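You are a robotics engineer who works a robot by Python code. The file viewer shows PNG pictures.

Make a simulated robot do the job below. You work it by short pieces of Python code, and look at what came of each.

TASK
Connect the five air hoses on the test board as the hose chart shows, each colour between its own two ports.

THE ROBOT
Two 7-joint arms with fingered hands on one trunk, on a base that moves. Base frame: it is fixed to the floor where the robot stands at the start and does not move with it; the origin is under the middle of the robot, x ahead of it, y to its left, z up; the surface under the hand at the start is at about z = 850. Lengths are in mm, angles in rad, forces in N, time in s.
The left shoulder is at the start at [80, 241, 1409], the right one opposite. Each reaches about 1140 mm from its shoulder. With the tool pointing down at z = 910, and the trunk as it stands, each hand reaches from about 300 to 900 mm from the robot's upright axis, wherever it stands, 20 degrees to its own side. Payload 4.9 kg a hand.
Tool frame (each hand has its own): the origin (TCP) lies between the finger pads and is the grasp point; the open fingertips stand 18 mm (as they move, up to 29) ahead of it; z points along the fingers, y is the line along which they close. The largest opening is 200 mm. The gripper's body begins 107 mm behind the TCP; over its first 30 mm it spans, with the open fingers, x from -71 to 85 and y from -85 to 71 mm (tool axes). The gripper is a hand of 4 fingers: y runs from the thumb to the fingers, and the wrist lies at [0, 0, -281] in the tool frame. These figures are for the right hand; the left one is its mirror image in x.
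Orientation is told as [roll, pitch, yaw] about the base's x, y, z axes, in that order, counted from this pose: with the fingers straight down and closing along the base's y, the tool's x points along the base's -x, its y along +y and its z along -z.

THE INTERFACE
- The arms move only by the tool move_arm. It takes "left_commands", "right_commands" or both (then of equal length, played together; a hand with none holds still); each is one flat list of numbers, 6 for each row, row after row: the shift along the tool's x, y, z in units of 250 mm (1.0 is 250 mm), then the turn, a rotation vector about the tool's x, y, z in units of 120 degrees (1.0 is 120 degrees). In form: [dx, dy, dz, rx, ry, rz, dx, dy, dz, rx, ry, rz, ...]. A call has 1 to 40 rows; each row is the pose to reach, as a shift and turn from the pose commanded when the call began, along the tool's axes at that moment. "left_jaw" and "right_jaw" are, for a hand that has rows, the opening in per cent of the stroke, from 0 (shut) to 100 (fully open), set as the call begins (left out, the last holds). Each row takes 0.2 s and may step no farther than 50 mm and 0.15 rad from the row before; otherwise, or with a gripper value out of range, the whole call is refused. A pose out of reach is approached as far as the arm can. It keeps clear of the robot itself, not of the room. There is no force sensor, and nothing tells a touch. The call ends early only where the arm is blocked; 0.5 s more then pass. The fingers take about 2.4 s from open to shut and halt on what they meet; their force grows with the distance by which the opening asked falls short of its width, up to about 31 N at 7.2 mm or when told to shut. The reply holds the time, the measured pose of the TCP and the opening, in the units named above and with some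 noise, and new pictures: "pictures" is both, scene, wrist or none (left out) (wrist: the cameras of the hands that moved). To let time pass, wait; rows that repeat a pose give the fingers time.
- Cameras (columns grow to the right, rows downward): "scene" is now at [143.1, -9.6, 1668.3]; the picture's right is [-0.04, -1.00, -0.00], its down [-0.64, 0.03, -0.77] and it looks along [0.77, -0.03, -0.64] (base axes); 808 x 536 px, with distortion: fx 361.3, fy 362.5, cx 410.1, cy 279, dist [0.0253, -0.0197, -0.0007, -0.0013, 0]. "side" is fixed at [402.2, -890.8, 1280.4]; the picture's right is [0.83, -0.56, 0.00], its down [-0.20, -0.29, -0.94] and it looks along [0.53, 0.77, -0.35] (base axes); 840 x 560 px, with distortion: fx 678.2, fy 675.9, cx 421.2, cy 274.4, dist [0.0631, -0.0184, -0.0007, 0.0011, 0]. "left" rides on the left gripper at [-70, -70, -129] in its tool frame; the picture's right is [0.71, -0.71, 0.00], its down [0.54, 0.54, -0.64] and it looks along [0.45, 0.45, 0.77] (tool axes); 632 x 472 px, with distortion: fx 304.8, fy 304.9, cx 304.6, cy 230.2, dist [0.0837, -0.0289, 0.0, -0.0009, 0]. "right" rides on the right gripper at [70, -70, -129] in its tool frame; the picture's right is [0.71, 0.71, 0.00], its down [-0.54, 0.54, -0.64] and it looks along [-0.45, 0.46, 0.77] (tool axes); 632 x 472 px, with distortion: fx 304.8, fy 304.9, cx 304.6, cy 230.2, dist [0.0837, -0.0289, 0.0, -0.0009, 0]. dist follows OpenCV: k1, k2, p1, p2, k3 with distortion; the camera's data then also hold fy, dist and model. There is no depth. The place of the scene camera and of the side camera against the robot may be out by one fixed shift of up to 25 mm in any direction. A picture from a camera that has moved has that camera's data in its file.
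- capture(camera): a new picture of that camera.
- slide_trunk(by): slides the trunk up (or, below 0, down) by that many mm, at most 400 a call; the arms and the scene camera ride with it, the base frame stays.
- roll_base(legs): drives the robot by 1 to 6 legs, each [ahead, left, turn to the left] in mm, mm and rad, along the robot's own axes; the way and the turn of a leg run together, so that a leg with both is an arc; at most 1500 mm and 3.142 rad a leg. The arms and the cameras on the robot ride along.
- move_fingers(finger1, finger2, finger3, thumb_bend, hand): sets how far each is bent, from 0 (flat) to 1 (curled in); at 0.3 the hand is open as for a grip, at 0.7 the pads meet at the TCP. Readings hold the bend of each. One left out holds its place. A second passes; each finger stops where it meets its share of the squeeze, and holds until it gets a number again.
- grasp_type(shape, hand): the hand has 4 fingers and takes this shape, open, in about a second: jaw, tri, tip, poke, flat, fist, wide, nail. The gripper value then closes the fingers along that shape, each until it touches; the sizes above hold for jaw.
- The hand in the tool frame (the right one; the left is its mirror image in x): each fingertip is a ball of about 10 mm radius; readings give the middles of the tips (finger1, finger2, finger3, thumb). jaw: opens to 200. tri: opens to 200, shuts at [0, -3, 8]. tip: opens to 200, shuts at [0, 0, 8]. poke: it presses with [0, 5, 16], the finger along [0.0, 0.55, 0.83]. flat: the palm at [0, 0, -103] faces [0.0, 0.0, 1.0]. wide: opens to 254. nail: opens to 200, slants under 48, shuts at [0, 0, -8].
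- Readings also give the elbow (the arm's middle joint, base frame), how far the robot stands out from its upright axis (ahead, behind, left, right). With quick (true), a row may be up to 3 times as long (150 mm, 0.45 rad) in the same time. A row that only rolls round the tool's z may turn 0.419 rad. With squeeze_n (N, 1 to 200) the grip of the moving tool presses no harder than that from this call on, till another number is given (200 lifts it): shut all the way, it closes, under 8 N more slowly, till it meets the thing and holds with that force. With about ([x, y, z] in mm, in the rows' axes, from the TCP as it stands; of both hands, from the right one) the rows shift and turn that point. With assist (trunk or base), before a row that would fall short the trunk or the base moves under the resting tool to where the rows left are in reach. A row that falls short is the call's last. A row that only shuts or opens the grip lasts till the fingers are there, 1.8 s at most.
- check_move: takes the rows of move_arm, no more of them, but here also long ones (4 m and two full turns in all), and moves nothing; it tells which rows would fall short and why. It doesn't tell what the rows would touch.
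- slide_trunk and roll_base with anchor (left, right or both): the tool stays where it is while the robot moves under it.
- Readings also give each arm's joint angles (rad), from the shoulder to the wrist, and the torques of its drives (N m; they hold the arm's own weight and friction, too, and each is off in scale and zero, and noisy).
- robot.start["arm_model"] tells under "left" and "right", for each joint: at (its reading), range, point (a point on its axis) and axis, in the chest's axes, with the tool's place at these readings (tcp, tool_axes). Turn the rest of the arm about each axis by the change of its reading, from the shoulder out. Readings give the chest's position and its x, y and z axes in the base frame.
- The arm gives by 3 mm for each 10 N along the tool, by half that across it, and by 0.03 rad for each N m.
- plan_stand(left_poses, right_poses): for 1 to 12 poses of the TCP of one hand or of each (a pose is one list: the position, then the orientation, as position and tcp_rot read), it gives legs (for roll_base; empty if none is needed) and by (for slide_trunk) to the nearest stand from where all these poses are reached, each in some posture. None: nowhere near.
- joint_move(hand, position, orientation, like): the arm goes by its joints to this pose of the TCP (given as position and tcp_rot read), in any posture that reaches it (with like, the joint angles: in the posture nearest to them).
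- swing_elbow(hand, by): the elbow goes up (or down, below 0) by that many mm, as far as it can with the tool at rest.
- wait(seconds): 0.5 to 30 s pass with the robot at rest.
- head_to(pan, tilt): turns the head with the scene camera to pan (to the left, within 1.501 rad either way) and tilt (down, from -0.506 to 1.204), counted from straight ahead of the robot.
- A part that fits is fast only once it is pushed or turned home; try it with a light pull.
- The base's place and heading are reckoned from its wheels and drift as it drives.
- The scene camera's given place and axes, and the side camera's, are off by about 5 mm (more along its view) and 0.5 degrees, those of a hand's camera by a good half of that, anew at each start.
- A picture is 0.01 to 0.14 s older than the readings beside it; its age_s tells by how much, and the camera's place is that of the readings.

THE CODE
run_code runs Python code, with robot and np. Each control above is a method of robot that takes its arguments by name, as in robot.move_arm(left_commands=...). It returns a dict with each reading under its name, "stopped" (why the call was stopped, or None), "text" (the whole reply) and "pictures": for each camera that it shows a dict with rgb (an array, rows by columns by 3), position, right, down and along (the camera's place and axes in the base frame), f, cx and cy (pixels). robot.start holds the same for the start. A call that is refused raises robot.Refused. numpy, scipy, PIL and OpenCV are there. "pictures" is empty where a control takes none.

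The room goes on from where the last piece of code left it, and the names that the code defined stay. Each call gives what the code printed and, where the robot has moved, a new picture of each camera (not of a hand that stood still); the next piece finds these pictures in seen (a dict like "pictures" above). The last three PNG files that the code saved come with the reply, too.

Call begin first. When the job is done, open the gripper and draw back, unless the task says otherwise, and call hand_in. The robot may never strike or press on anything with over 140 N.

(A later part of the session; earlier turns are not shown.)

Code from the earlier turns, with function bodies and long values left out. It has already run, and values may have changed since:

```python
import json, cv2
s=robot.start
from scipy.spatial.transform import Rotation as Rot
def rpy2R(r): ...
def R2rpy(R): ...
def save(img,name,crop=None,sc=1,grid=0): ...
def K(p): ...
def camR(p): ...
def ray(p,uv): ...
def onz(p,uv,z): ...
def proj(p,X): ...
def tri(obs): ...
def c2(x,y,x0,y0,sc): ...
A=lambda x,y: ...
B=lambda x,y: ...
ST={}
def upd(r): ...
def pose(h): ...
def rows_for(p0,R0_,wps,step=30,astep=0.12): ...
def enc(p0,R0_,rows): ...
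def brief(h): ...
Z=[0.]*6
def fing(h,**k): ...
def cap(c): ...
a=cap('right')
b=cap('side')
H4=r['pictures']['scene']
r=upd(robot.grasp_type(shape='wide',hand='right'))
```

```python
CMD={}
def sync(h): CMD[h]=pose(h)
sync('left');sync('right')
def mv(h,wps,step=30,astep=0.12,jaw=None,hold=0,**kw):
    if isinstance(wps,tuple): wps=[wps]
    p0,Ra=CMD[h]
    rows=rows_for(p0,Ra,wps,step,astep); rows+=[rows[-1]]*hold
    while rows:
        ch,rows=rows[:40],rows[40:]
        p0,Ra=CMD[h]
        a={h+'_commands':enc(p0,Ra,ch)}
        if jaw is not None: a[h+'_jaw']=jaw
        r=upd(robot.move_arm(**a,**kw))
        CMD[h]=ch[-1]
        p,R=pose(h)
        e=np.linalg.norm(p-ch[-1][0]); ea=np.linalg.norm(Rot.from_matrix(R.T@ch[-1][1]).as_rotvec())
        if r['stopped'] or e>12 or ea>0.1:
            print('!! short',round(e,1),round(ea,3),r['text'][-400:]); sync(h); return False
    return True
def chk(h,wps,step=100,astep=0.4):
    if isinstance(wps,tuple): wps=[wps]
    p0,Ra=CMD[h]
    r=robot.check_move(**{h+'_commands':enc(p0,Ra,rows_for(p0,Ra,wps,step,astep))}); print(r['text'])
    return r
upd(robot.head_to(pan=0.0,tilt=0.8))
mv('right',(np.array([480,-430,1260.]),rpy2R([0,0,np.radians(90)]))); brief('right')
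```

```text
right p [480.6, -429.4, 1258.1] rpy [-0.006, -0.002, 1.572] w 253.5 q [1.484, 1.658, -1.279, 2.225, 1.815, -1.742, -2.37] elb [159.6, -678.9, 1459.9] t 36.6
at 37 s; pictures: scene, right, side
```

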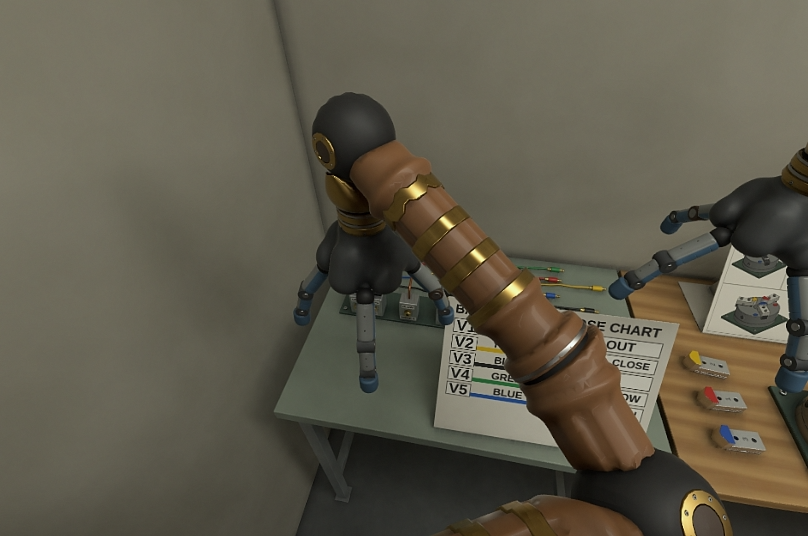

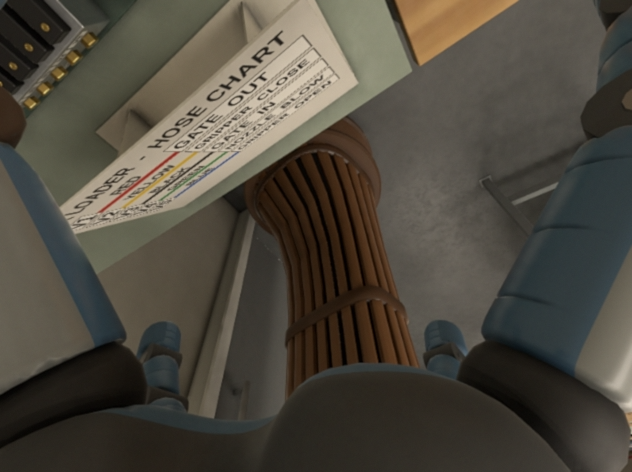

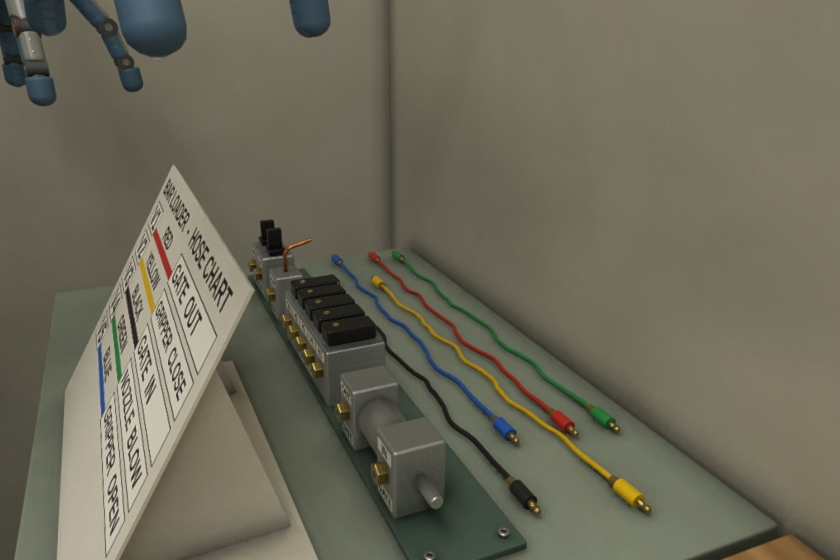

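```python
TH=np.radians(-9.9)
U=np.array([np.cos(TH),np.sin(TH),0]);V=np.array([-np.sin(TH),np.cos(TH),0]);Zz=np.array([0,0,1.])
BW=np.array([U,V,Zz]).T
def W(u,v=None,z=None):
    if v is None: u,v,z=u
    return BW@np.array([u,v,z],float)
def Bf(p): return np.array(p,float)@BW
r=upd(robot.roll_base(legs=[[0,-200,0],[110,0,0],[0,0,float(TH)]])); print(r['robot x, y, heading'],r['stands out'])
sync('left');sync('right');brief('left');brief('right')
AM=s['arm_model']
def fk(h,q,chest=None,axes=None):
    m=AM[h];Rr=np.eye(3);t=np.zeros(3);P=[]
    for a,p,d in zip(m['axis'],m['point'],np.array(q)-np.array(m['at'])):
        a=np.array(a)/np.linalg.norm(a);p=np.array(p)
        P.append(Rr@p+t)
        Q=Rot.from_rotvec(a*d).as_matrix(); t=t+Rr@(p-Q@p);Rr=Rr@Q
    C=np.array(ST['chest axes']).T if axes is None else axes; c=np.array(ST['chest position']) if chest is None else chest
    return c+C@(Rr@np.array(m['tcp'])+t),C@Rr@np.array(m['tool_axes']).T,np.array(P)@C.T+c
print(fk('left',ST['left_joint angles'])[0],fk('right',ST['right_joint angles'])[0])
from scipy.optimize import least_squares
def ik(h,p,R,q0,w=1.0):
    rg=np.array(AM[h]['range'])
    def f(q):
        a,b,_=fk(h,q); return np.r_[a-p,300*Rot.from_matrix(b.T@R).as_rotvec(),w*(q-q0)]
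    o=least_squares(f,np.clip(q0,rg[:,0]+.01,rg[:,1]-.01),bounds=(rg[:,0],rg[:,1]))
    return o.x,np.linalg.norm(o.fun[:6]),Bf(fk(h,o.x)[2][3])
def RY(yaw): return rpy2R([0,0,TH+np.radians(yaw)])
qn=np.array([0.6,1.3,-1.0,1.8,1.5,-1.5,0.7])
for q0 in ([0.6,1.3,1.0,1.8,-1.5,-1.5,0.7],[0.6,1.3,-1.0,1.8,1.5,-1.5,0.7],[-.6,1.3,1.0,1.8,-1.5,-1.5,0.7]):
  for t,y in (((700,-50,905),0),((700,234,905),0),((999,290,865),90),((858,-360,865),-90),((650,-50,1250),0)):
    print(t,*ik('left',W(t),RY(y),np.array(q0)))
```

```text
[106.0, -198.0, -0.166] [630.0, 300.0, 327.0, 766.0]
left p [602.6, -223.8, 1201.5] rpy [0.002, 0.001, -0.169] w 199.7 q [-1.381, 1.314, 1.213, 2.229, -1.574, -2.007, 0.766] elb [278.3, -407.4, 1308.0] t 40.6
right p [508.3, -700.4, 1259.6] rpy [-0.004, -0.001, 1.401] w 253.5 q [1.484, 1.66, -1.278, 2.224, 1.817, -1.744, -2.367] elb [148.3, -893.2, 1461.8] t 40.6
[ 598.614 -220.729 1204.481] [ 503.584 -697.4   1262.443]
(700, -50, 905) [-1.206  1.344  1.932  1.969 -1.213 -1.339  0.718] 0.008053071888322558 [ 408.591 -324.522 1294.565]
(700, 234, 905) [-0.676  1.144  1.777  1.927 -1.101 -1.541  0.263] 0.007122311127743486 [ 557.327 -154.366 1216.614]
(999, 290, 865) [ 0.049  1.205  1.372  0.457 -1.231 -1.33   2.626] 0.046344496489482905 [ 633.786  127.799 1257.562]
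(858, -360, 865) [-1.001  1.044  1.18   0.879 -0.928 -1.504  0.201] 0.003785936537247563 [ 462.668 -245.483 1198.126]
(650, -50, 1250) [-1.212  1.404  1.152  2.199 -1.684 -2.007  0.589] 0.005231144244393238 [ 409.236 -336.747 1352.   ]
(700, -50, 905) [ 0.805  0.585 -1.375  1.969  0.642 -2.007  2.403] 0.009469071091091612 [ 420.45   220.489 1041.362]
(700, 234, 905) [ 1.365  0.733 -1.47   1.927  0.781 -1.899  1.944] 0.008562983153476356 [ 316.744  352.972 1080.348]
(999, 290, 865) [ 0.606  1.32  -1.82   0.692  1.57  -1.195 -3.002] 16.69891132384017 [ 591.744  278.909 1288.992]
(858, -360, 865) [-0.15   1.128 -1.39   0.879  1.118 -1.422  1.017] 0.009537157387477024 [ 613.148  -34.514 1224.88 ]
(650, -50, 1250) [ 0.791  1.723 -1.354  2.2    1.823 -1.653  3.002] 0.011693164351598664 [ 553.179  351.05  1486.558]
(700, -50, 905) [-1.255  1.198  1.833  1.969 -1.125 -1.491  0.784] 0.004912166653165988 [ 384.147 -314.194 1236.436]
(700, 234, 905) [-0.694  1.051  1.713  1.927 -1.037 -1.63   0.311] 0.004672963069083826 [ 539.488 -148.581 1182.428]
(999, 290, 865) [ 0.047  1.21   1.394  0.458 -1.252 -1.325  2.624] 0.06034859844241462 [ 634.241  127.514 1258.7  ]
(858, -360, 865) [-1.02   1.093  1.306  0.879 -1.04  -1.457  0.17 ] 0.0036905446566722175 [ 462.133 -255.86  1213.529]
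(650, -50, 1250) [-1.218  1.417  1.161  2.2   -1.689 -1.993  0.591] 0.002455849104671791 [ 407.344 -338.369 1357.235]
at 41 s; pictures: scene, right, left, side
```

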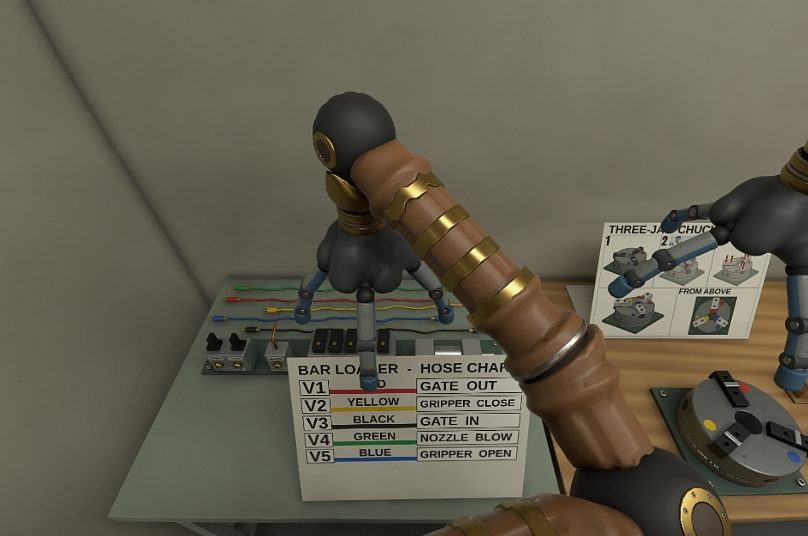

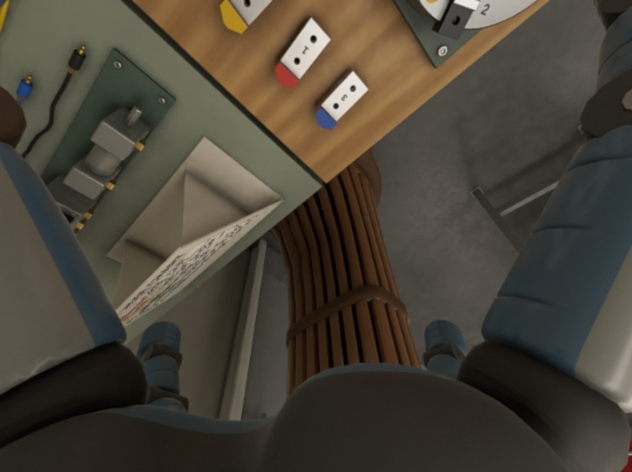

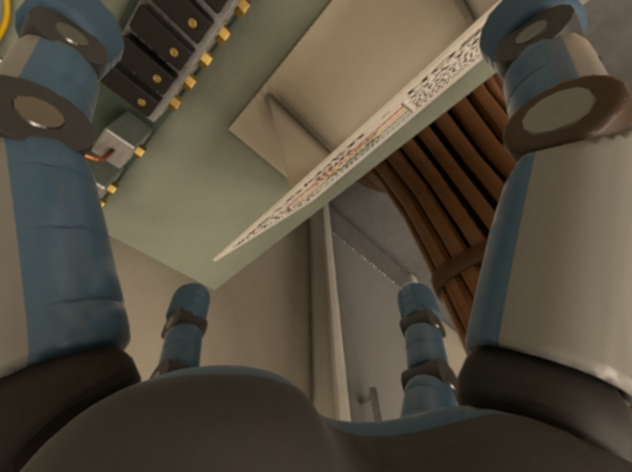

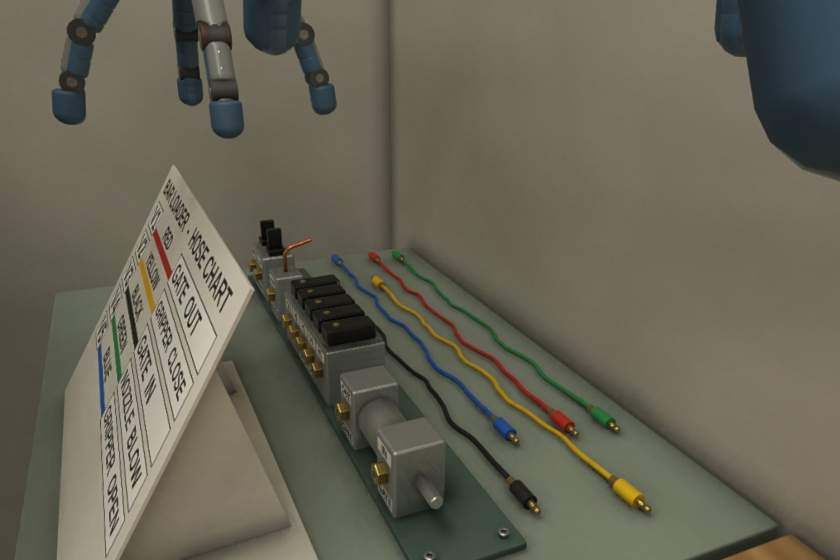

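```python
S1={k:v for k,v in seen.items()}
pr,pl,psn=S1['right'],S1['left'],S1['scene']
for n,uv in {'plate BR':(204,137),'plate BL':(107,256),'plate FR':(283,199),'rib R foot':(186,172),'rib L foot':(127,240),'table FR':(322,183),'board FR':(175,99),'board BR':(116,48)}.items(): print(n,Bf(onz(pr,uv,853)))
for n,uv in {'plate BL':(229,129),'rib L foot':(268,94)}.items(): print(n,Bf(onz(pl,uv,853)))
print('chart TL',Bf(tri([(pl,(214,261)),(psn,(288,358)),(S1['side'],(173.5,165))])[0]),'TR',Bf(tri([(pr,(178,250)),(S1['side'],(253,291))])[0]))
ax=np.array(ST['robot x, y, heading'][:2])
for uv in [(288,340),(406,312),(283,260),(388,255),(250,200),(380,185)]:
    o,d=ray(pr,uv);t=(ax-o[:2])@d[:2]/(d[:2]@d[:2]);X=o+t*d;print(uv,'z',X[2].round(),'r',np.linalg.norm(X[:2]-ax).round())
upd(robot.grasp_type(shape='jaw',hand='right'))
mv('right',(W(380,-800,1230),RY(45)),jaw=30);brief('right')
upd(robot.grasp_type(shape='wide',hand='left'))
mv('left',[(W(700,-120,1215),RY(0)),(W(780,-100,1130),RY(-45))]);brief('left');print(Bf(ST['left_elbow']))
```

```text
plate BR [ 658.433 -381.875  853.   ]
plate BL [650.686  36.614 853.   ]
plate FR [ 468.676 -384.687  853.   ]
rib R foot [ 643.362 -296.255  853.   ]
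rib L foot [641.635 -45.385 853.   ]
table FR [ 439.551 -469.376  853.   ]
board FR [ 726.836 -403.367  853.   ]
board BR [ 822.522 -405.824  853.   ]
plate BL [649.596  35.102 853.   ]
rib L foot [640.36  -48.688 853.   ]
chart TL [ 610.555   31.572 1118.551] TR [ 618.629 -381.2   1113.55 ]
(288, 340) z 954.0 r 83.0
(406, 312) z 920.0 r 232.0
(283, 260) z 669.0 r 113.0
(388, 255) z 715.0 r 230.0
(250, 200) z 417.0 r 263.0
(380, 185) z 362.0 r 275.0
!! short 131.8 0.324 shoulder); short by 17.0 mm and 0.035 rad)
right joints allow a turn about the tool's z of: [5.061, -0.698]
trunk travel left (down, up): [-427.0, 413.0]
robot x, y, heading: [106.0, -198.0, -0.166]
stands out: [615.0, 300.0, 328.0, 755.0]
chest position: [109.5, -201.7, 1408.3]
chest axes: [[0.986, -0.1666, -0.0021], [0.1666, 0.986, 0.0033], [0.0015, -0.0036, 1.0]]
head pan, tilt: [-0.002, 0.799]
right p [350.4, -787.7, 1242.3] rpy [-0.006, 0.0, 0.937] w 81.2 q [1.864, 1.388, -1.136, 2.349, 1.74, -2.004, -2.194] elb [-16.5, -860.8, 1341.7] t 43.5
left p [750.5, -230.2, 1131.0] rpy [0.001, -0.001, -0.957] w 253.2 q [-1.166, 1.511, 1.499, 1.862, -1.531, -1.653, 0.087] elb [371.4, -397.1, 1379.9] t 47.5
[ 434.143 -327.332 1379.9  ]
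at 48 s; pictures: scene, right, left, side
```

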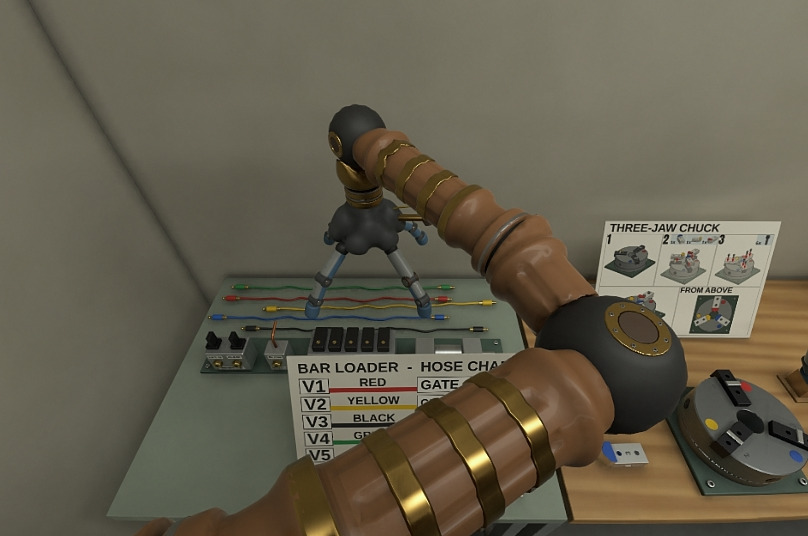

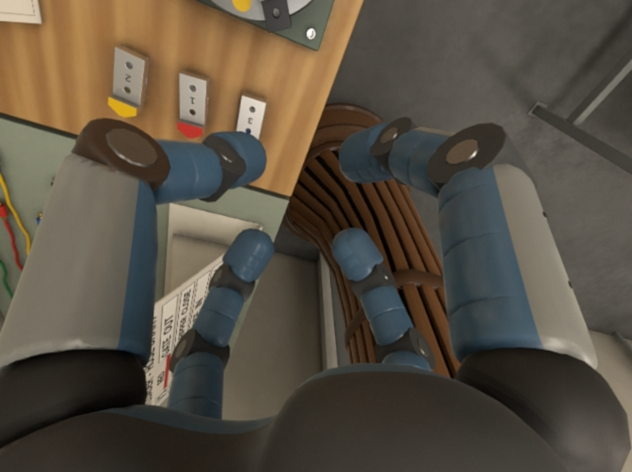

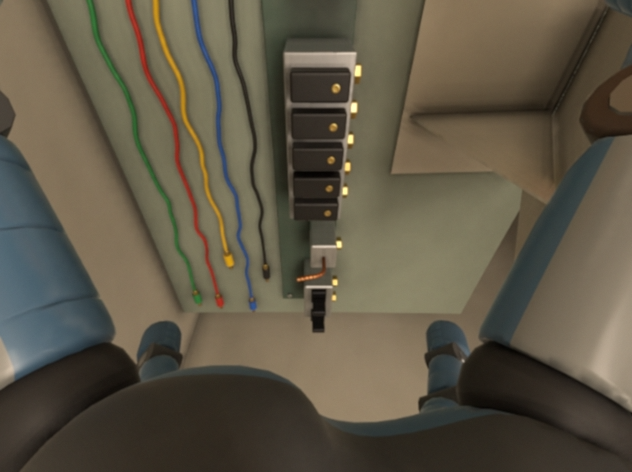

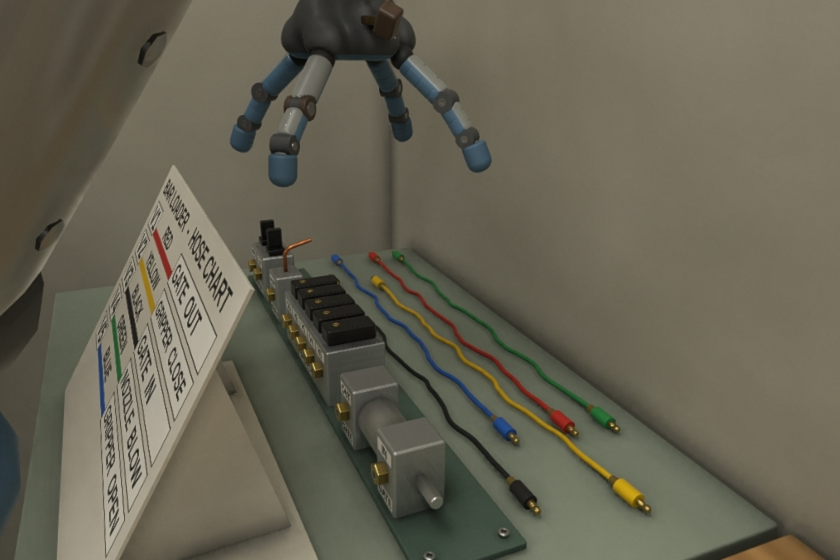

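```python
q0=np.array(ST['right_joint angles'])
for t in ((150,-800,950),(100,-760,850)):
    print(ik('right',W(t),RY(0),np.array([1.5,0.8,-0.5,1.5,0.5,-1.0,-1.])))
q,e,el=ik('right',W(150,-800,950),RY(0),np.array([1.5,0.9,-0.8,1.7,0.8,-1.5,-1.]))
print(q,e,el)
chk('right',[(W(330,-900,1230),RY(45)),(W(200,-900,1050),RY(0))])
```

```text
(array([-0.137, -0.94 ,  1.392,  2.302,  0.978, -1.862, -2.298]), np.float64(0.014095103539184044), array([-127.474, -506.933, 1134.333]))
(array([ 0.264, -0.69 ,  1.173,  2.226,  0.656, -1.849, -2.694]), np.float64(0.014720789430507513), array([ -52.977, -383.051, 1049.011]))
[-0.124 -0.878  1.417  2.302  0.941 -1.917 -2.339] 0.014280718978862558 [-112.033 -500.354 1113.587]
right hand would fall short: row 1, 2, 3, 4, 5, 6 (row 1: joint 1, 6 at its end (1 is at the shoulder); short by 78.0 mm and 0.105 rad; another posture of the arm reaches the last pose; with assist the robot looks for a place from which the rows are in reach)
right fingertips at the last pose, as now bent (base frame): [[2.0, -917.0, 1043.0], [49.0, -884.0, 1043.0], [81.0, -930.0, 1043.0], [35.0, -963.0, 1043.0]]
at 48 s; pictures: scene, side
```

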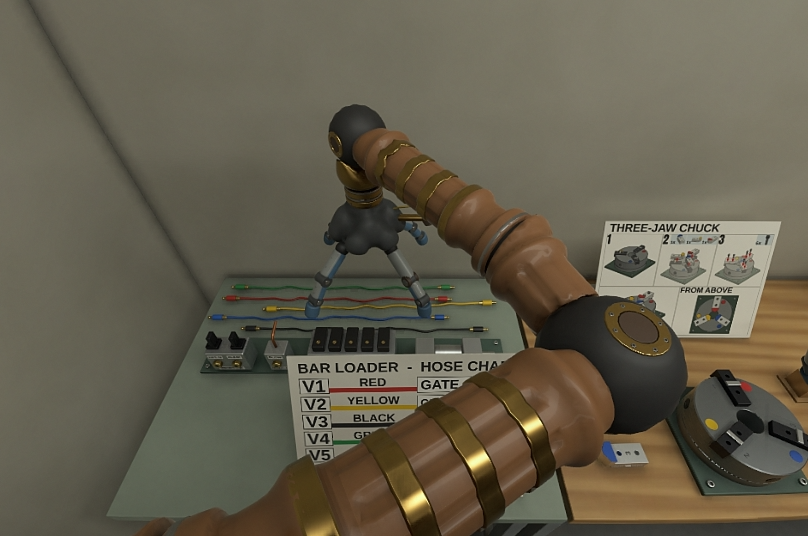

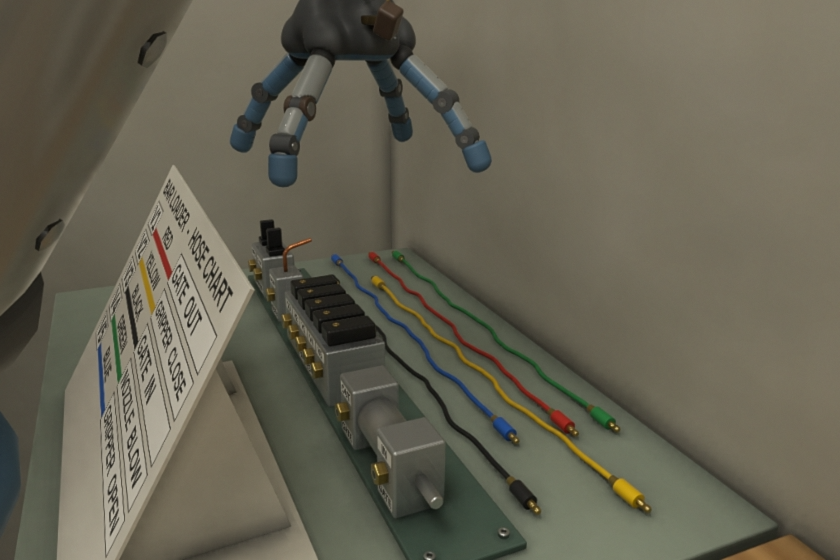

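```python
mv('right',[(W(490,-850,1245),RY(40)),(W(440,-1090,1230),RY(10))]);brief('right')
r=upd(robot.roll_base(legs=[[70,0,0]])); print(r['robot x, y, heading'],Bf(list(r['robot x, y, heading'][:2])+[0]))
sync('left');sync('right');brief('left')
```

```text
!! short 366.4 0.909 shoulder); short by 19.0 mm and 0.052 rad)
right joints allow a turn about the tool's z of: [5.061, -0.698]
trunk travel left (down, up): [-422.0, 418.0]
robot x, y, heading: [106.0, -198.0, -0.166]
stands out: [755.0, 300.0, 338.0, 755.0]
chest position: [110.1, -202.0, 1404.3]
chest axes: [[0.986, -0.1666, -0.0028], [0.1666, 0.986, 0.0037], [0.0022, -0.0041, 1.0]]
head pan, tilt: [-0.002, 0.799]
right p [351.0, -798.5, 1239.7] rpy [-0.001, 0.0, 0.911] w 61.4 q [1.864, 1.395, -1.131, 2.323, 1.742, -2.011, -2.192] elb [-20.5, -860.7, 1341.7] t 48.0
[177.6, -206.6, -0.169] [ 210.476 -172.989    0.   ]
left p [820.2, -242.6, 1131.5] rpy [0.001, 0.001, -0.957] w 253.2 q [-1.168, 1.511, 1.499, 1.864, -1.531, -1.655, 0.086] elb [436.2, -407.5, 1380.2] t 49.7
at 50 s; pictures: scene, right, left, side
```

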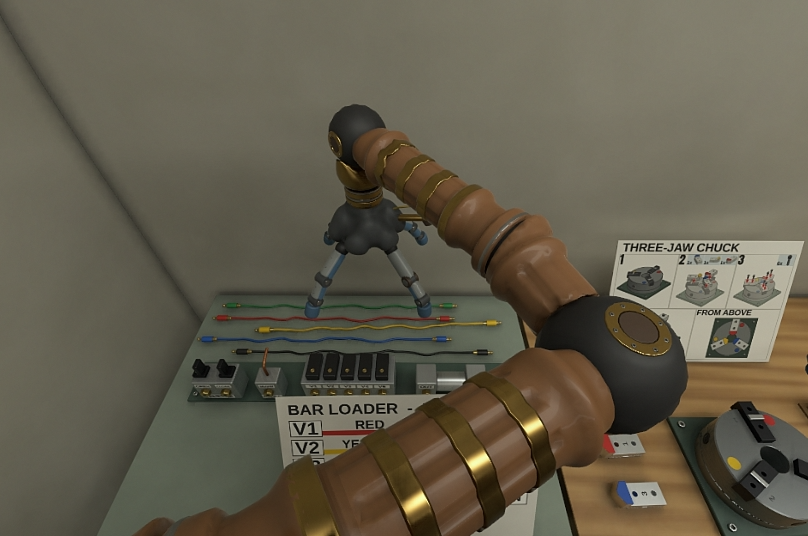

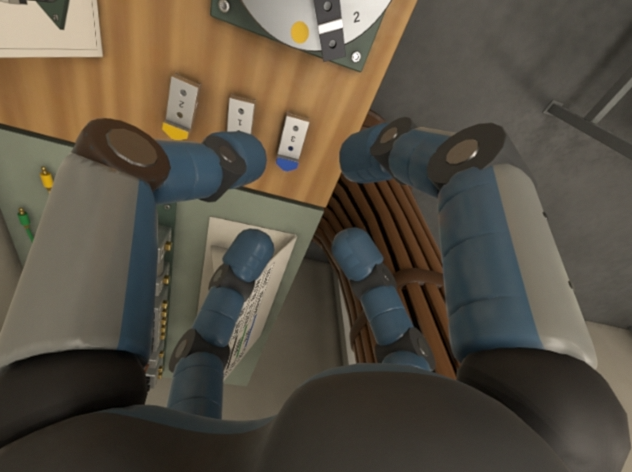

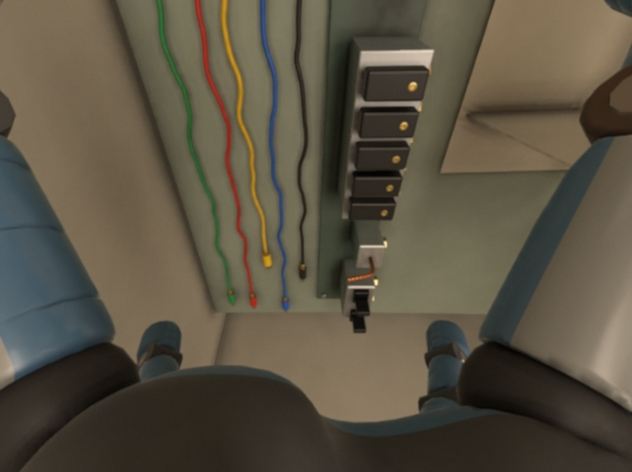

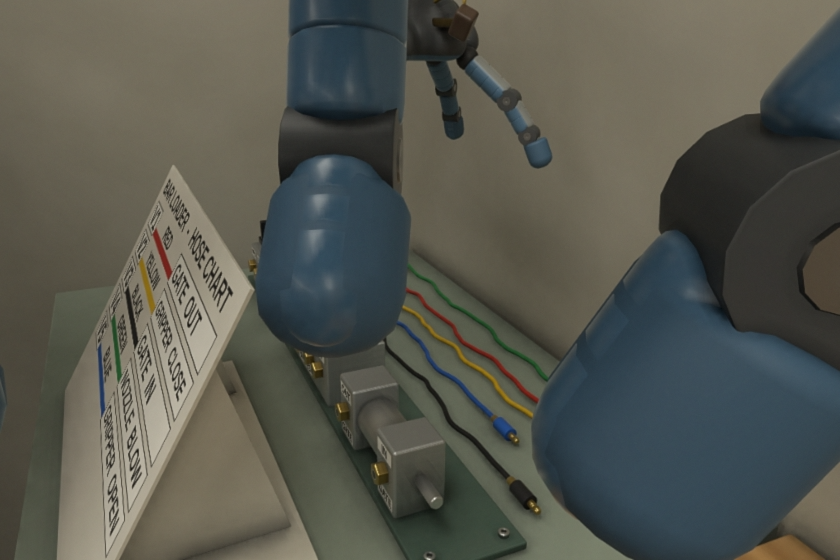

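```python
r=upd(robot.swing_elbow(hand='right',by=250)); sync('right'); brief('right')
p,R=pose('right'); print(Bf(p))
chk('right',[(p+[0,0,150],R),(W(520,-950,1400),RY(40)),(W(450,-1100,1400),RY(20))])
```

```text
right p [418.3, -810.7, 1241.9] rpy [0.002, 0.005, 0.912] w 61.4 q [1.862, 1.398, -1.131, 2.323, 1.745, -2.012, -2.19] elb [53.0, -873.5, 1344.5] t 50.5
[ 551.454 -726.71  1241.9  ]
right hand would fall short: row 3, 4, 5, 6, 7 (row 3: joint 1, 6 at its end (1 is at the shoulder); short by 57.0 mm and 0.105 rad; another posture of the arm reaches the last pose; with assist the robot looks for a place from which the rows are in reach)
right fingertips at the last pose, as now bent (base frame): [[217.0, -1167.0, 1392.0], [249.0, -1121.0, 1392.0], [296.0, -1153.0, 1392.0], [263.0, -1200.0, 1392.0]]
at 51 s; pictures: scene, side
```

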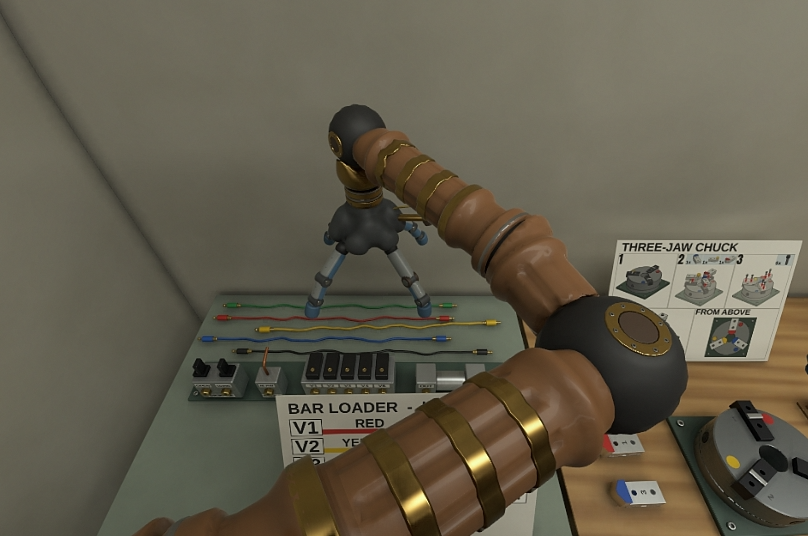

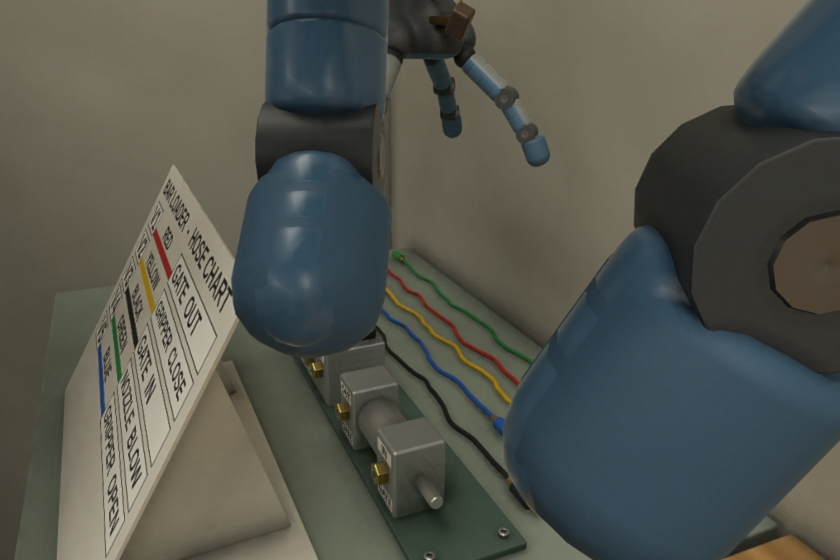

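```python
class Halt(Exception): pass
def must(ok):
    if not ok: raise Halt('move fell short')
p,R=pose('right')
must(mv('right',(p+[0,0,150],R)));brief('right')
def seg_pts(a,b,n=12): return [a+(b-a)*t for t in np.linspace(0,1,n)]
def chart_dist(p):
    u,v,z=Bf(p); a=np.array([465,852.]);b=np.array([615,1120.]);x=np.array([u,z])
    t=np.clip((x-a)@(b-a)/((b-a)@(b-a)),0,1);d=np.linalg.norm(x-a-t*(b-a));dv=max(0,-385-v,v-36)
    return np.hypot(d,dv)
def clear(h='left',q=None):
    q=ST[h+'_joint angles'] if q is None else q
    p,R,P=fk(h,q)
    fa=min(chart_dist(x) for x in seg_pts(P[3],P[5]))-50; ua=min(chart_dist(x) for x in seg_pts(P[1],P[3]))-65
    wr=min(chart_dist(x) for x in seg_pts(P[5],p-R[:,2]*165))-42; pa=chart_dist(p-R[:,2]*128)-72
    ca=chart_dist(p+R@np.array([-70,-70,-129.]))-25
    return dict(fore=round(fa),upper=round(ua),wrist=round(wr),palm=round(pa),cam=round(ca))
def st(h='left'):
    p,R=pose(h); e=R2rpy(BW.T@R)
    print('uvz',Bf(p).round(1),'rpy',np.degrees(e).round(1),'q',np.array(ST[h+'_joint angles']).round(2),'elb',Bf(ST[h+'_elbow']).round(),clear(h),'t',ST['clock'])
SV=[]
def snap(c='left',n=1):
    ps=[cap(c) for _ in range(n)]
    p=dict(ps[-1]); p['rgb']=np.mean([x['rgb'] for x in ps],0)
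    for k in ('position','right','down','along'): p[k]=np.mean([x[k] for x in ps],0)
    p['tcp']=pose('left'); return p
sync('left')
must(mv('left',[(W(800,-100,1130),RY(-90)),(W(790,-100,1080),RY(-90))]));st()
SV.append(snap())
save(SV[-1],'a.png',None,2,40)
```

```text
right p [420.3, -810.8, 1392.6] rpy [0.004, 0.003, 0.912] w 61.4 q [1.843, 1.695, -0.941, 2.145, 2.051, -2.011, -2.199] elb [58.1, -868.7, 1485.2] t 52.1
uvz [ 789.3 -100.2 1080.6] rpy [  0.1   0.  -90. ] q [-1.28  1.44  1.57  2.03 -1.45 -1.62 -0.74] elb [ 455. -345. 1345.] {'fore': 184, 'upper': 212, 'wrist': 172, 'palm': 122, 'cam': 112} t 54.4
at 54 s; pictures: scene, right, left, side, a.png
```

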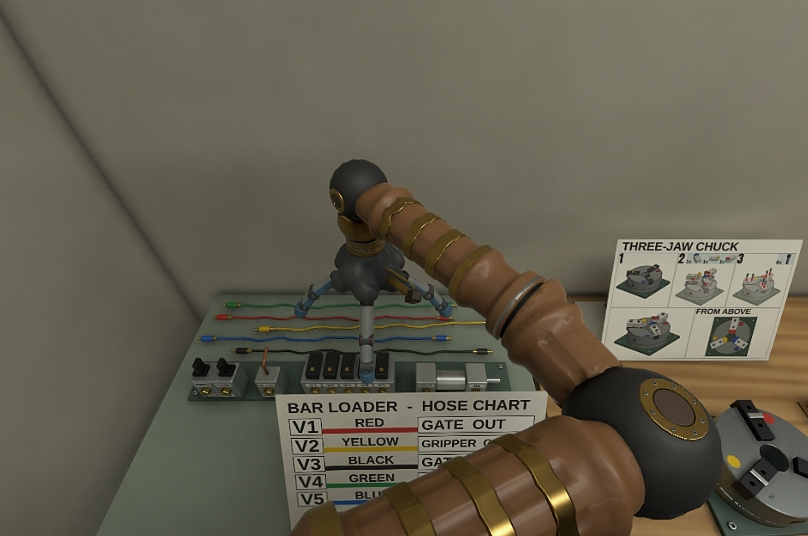

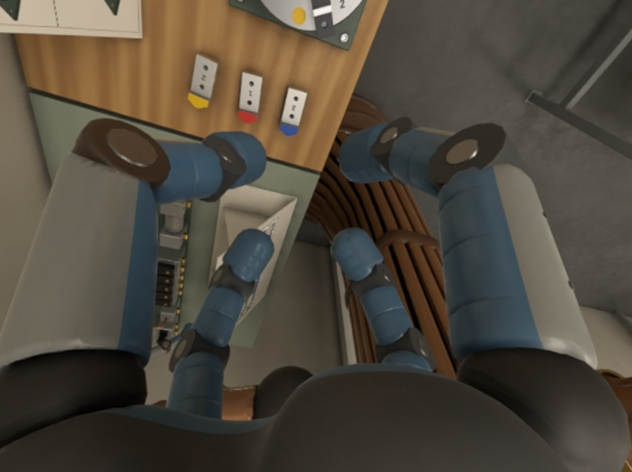

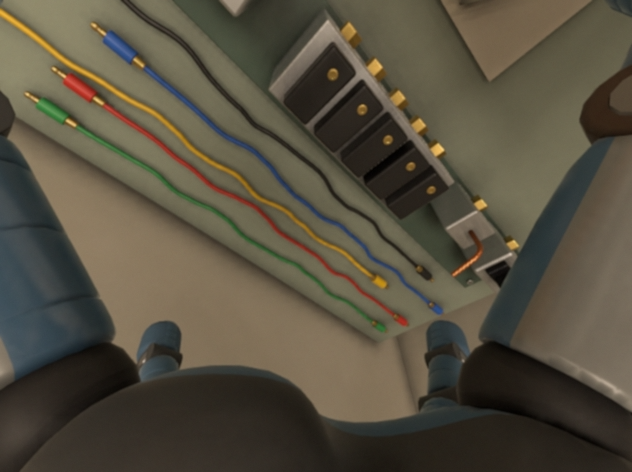

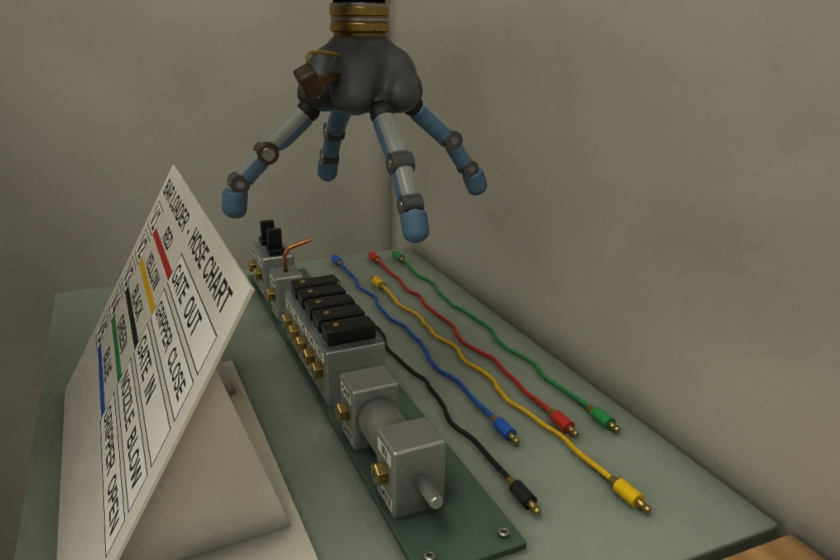

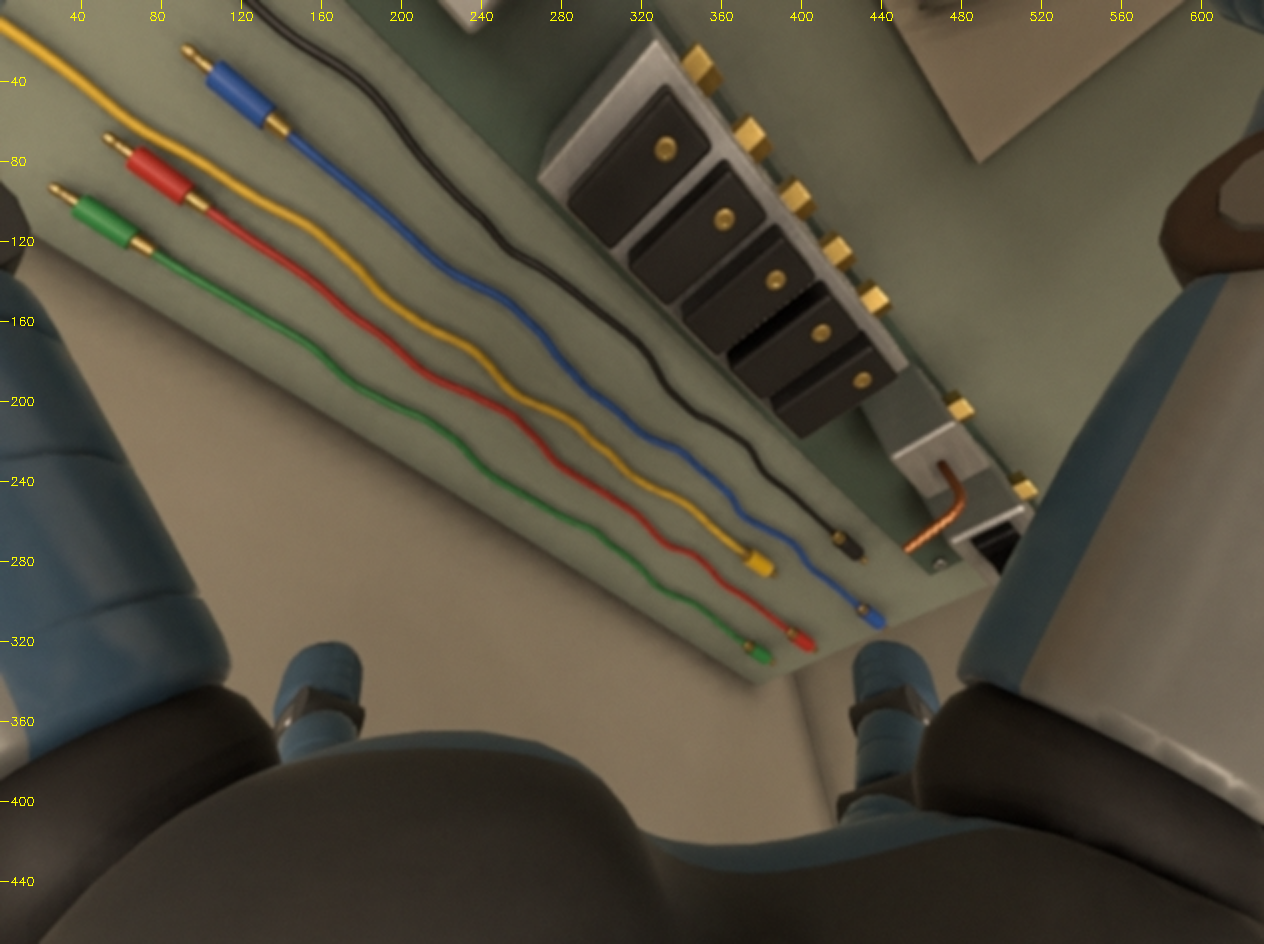

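```python
upd(robot.move_arm(left_commands=Z,left_jaw=100))
must(mv('left',[(W(790,-60,1080),RY(-135)),(W(760,-60,1050),RY(-135))]));st()
SV.append(snap(n=3)); save(SV[-1],'a.png',(100,0,560,260),2.8,20)
must(mv('left',[(W(770,190,1080),RY(-135)),(W(720,190,1020),RY(-135))]));st()
SV.append(snap(n=3)); save(SV[-1],'b.png',(100,0,560,260),2.8,20)
```

```text
uvz [ 759.7  -60.6 1050.5] rpy [   0.     0.2 -135.1] q [-1.28  1.35  1.61  2.13 -1.36 -1.66 -1.64] elb [ 454. -339. 1306.] {'fore': 150, 'upper': 182, 'wrist': 129, 'palm': 81, 'cam': 49} t 56.9
uvz [ 721.2  190.9 1019.9] rpy [  -0.1    0.1 -135. ] q [-0.8   1.27  1.66  2.22 -1.28 -1.68 -2.2 ] elb [ 619. -210. 1269.] {'fore': 99, 'upper': 84, 'wrist': 155, 'palm': 116, 'cam': 134} t 59.9
at 60 s; pictures: scene, left, side, a.png, b.png
```

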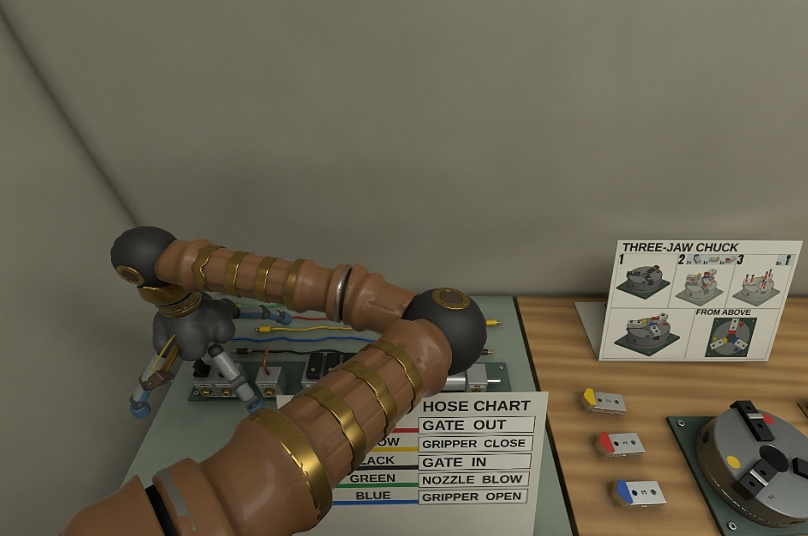

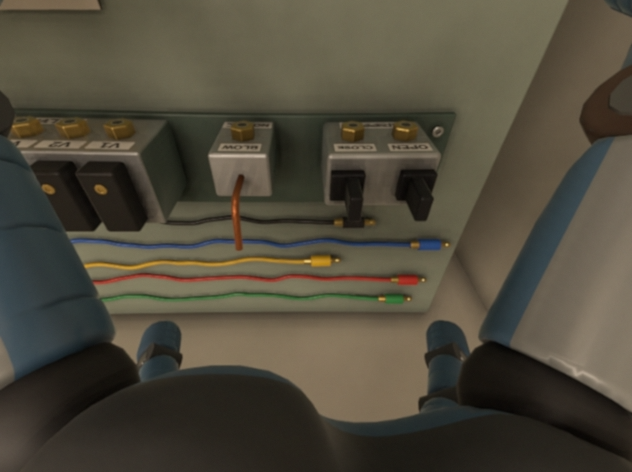

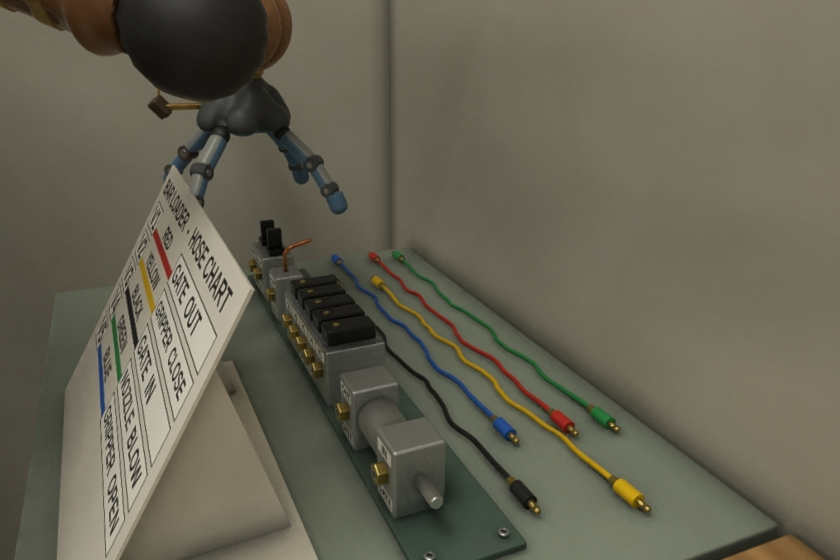

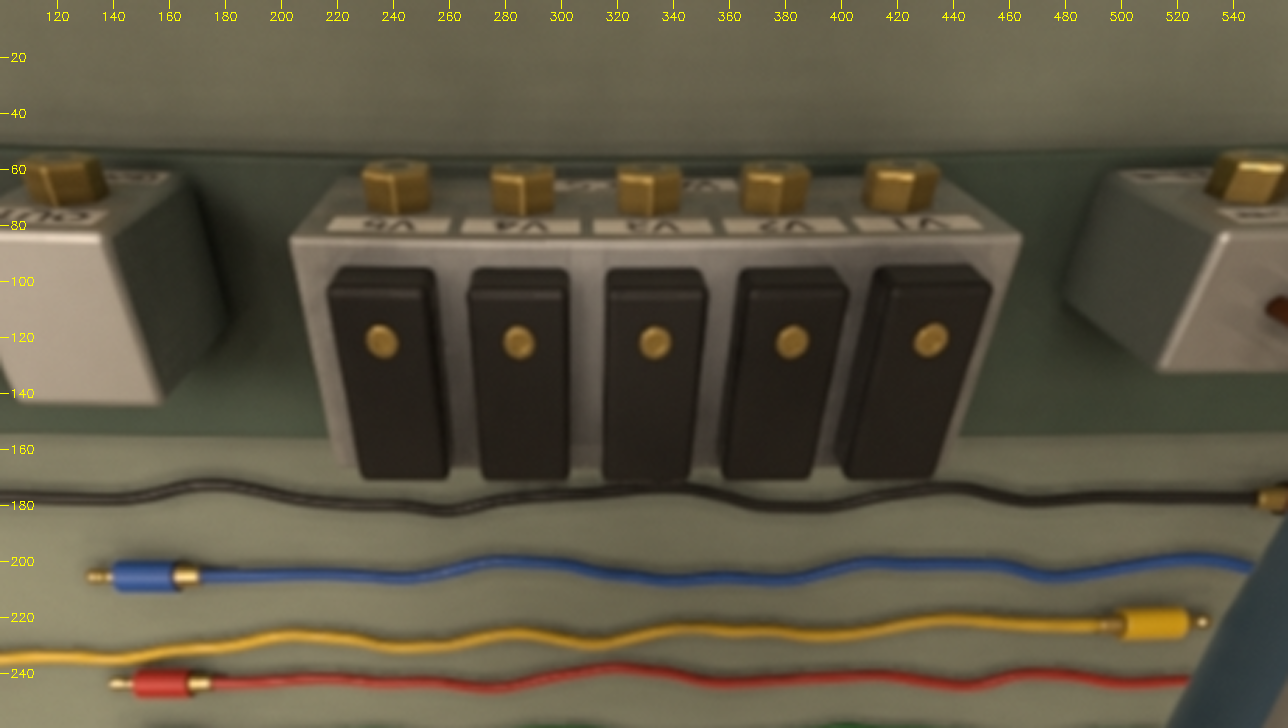

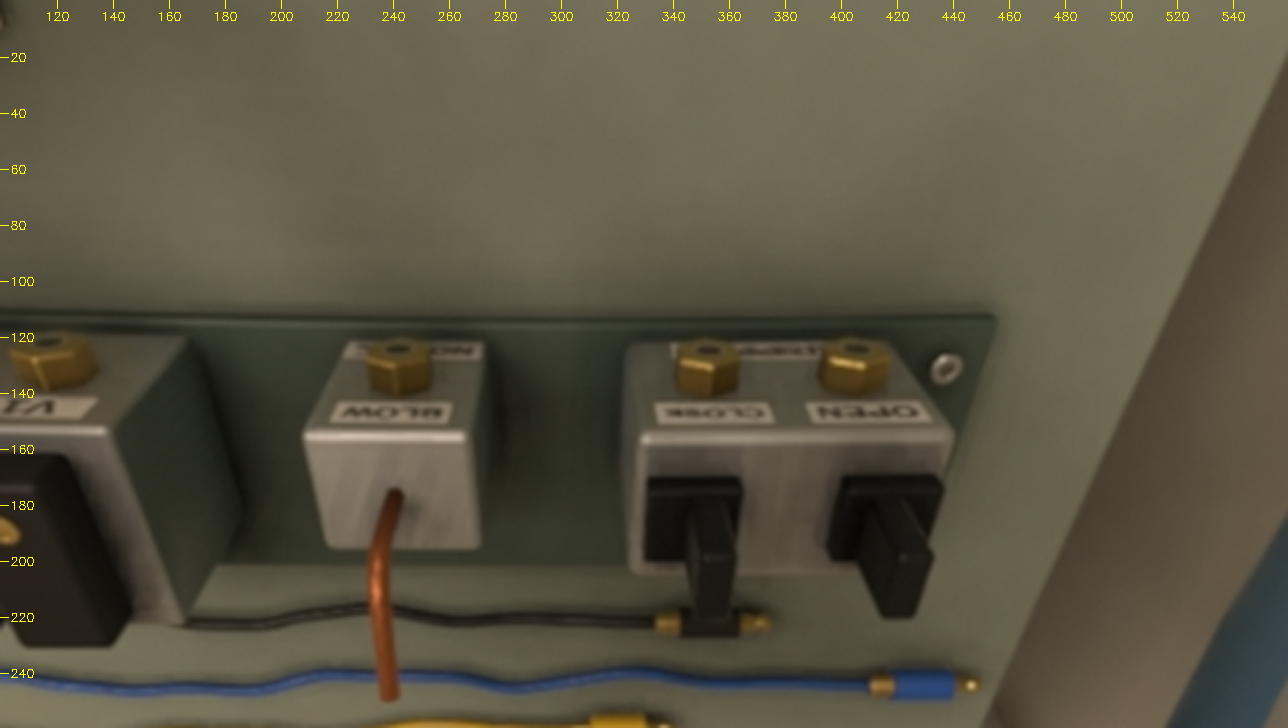

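```python
r=upd(robot.slide_trunk(by=100,anchor='left')); sync('left');sync('right'); st(); print(ST['chest position'])
r=upd(robot.swing_elbow(hand='left',by=80)); sync('left'); st()
must(mv('left',(W(660,170,1000),RY(-155))));st()
must(mv('left',(W(620,170,960),RY(-160))));st()
SV.append(snap(n=3)); save(SV[-1],'a.png',(100,60,560,320),2.8,20)
```

```text
uvz [ 721.6  190.8 1019.8] rpy [  -0.1    0.1 -135. ] q [-0.82  1.18  1.83  2.13 -1.1  -1.57 -2.15] elb [ 595. -202. 1322.] {'fore': 146, 'upper': 138, 'wrist': 156, 'palm': 117, 'cam': 135} t 62.1
[177.9, -211.2, 1501.4]
uvz [ 721.6  191.3 1019.5] rpy [  -0.1    0.1 -135. ] q [-0.75  1.39  1.96  2.13 -1.2  -1.36 -2.25] elb [ 635. -200. 1406.] {'fore': 179, 'upper': 220, 'wrist': 157, 'palm': 118, 'cam': 136} t 63.2
uvz [658.6 169.2 999.5] rpy [  -0.1    0.1 -154.9] q [-0.86  1.3   2.03  2.26 -1.06 -1.4  -2.65] elb [ 593. -228. 1370.] {'fore': 139, 'upper': 186, 'wrist': 108, 'palm': 71, 'cam': 153} t 64.3
uvz [618.7 169.7 961.5] rpy [  -0.2    0.4 -160.3] q [-0.92  1.18  2.12  2.29 -0.91 -1.45 -2.75] elb [ 563. -235. 1320.] {'fore': 96, 'upper': 140, 'wrist': 94, 'palm': 64, 'cam': 164} t 65.2
at 65 s; pictures: scene, right, left, side, a.png
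```

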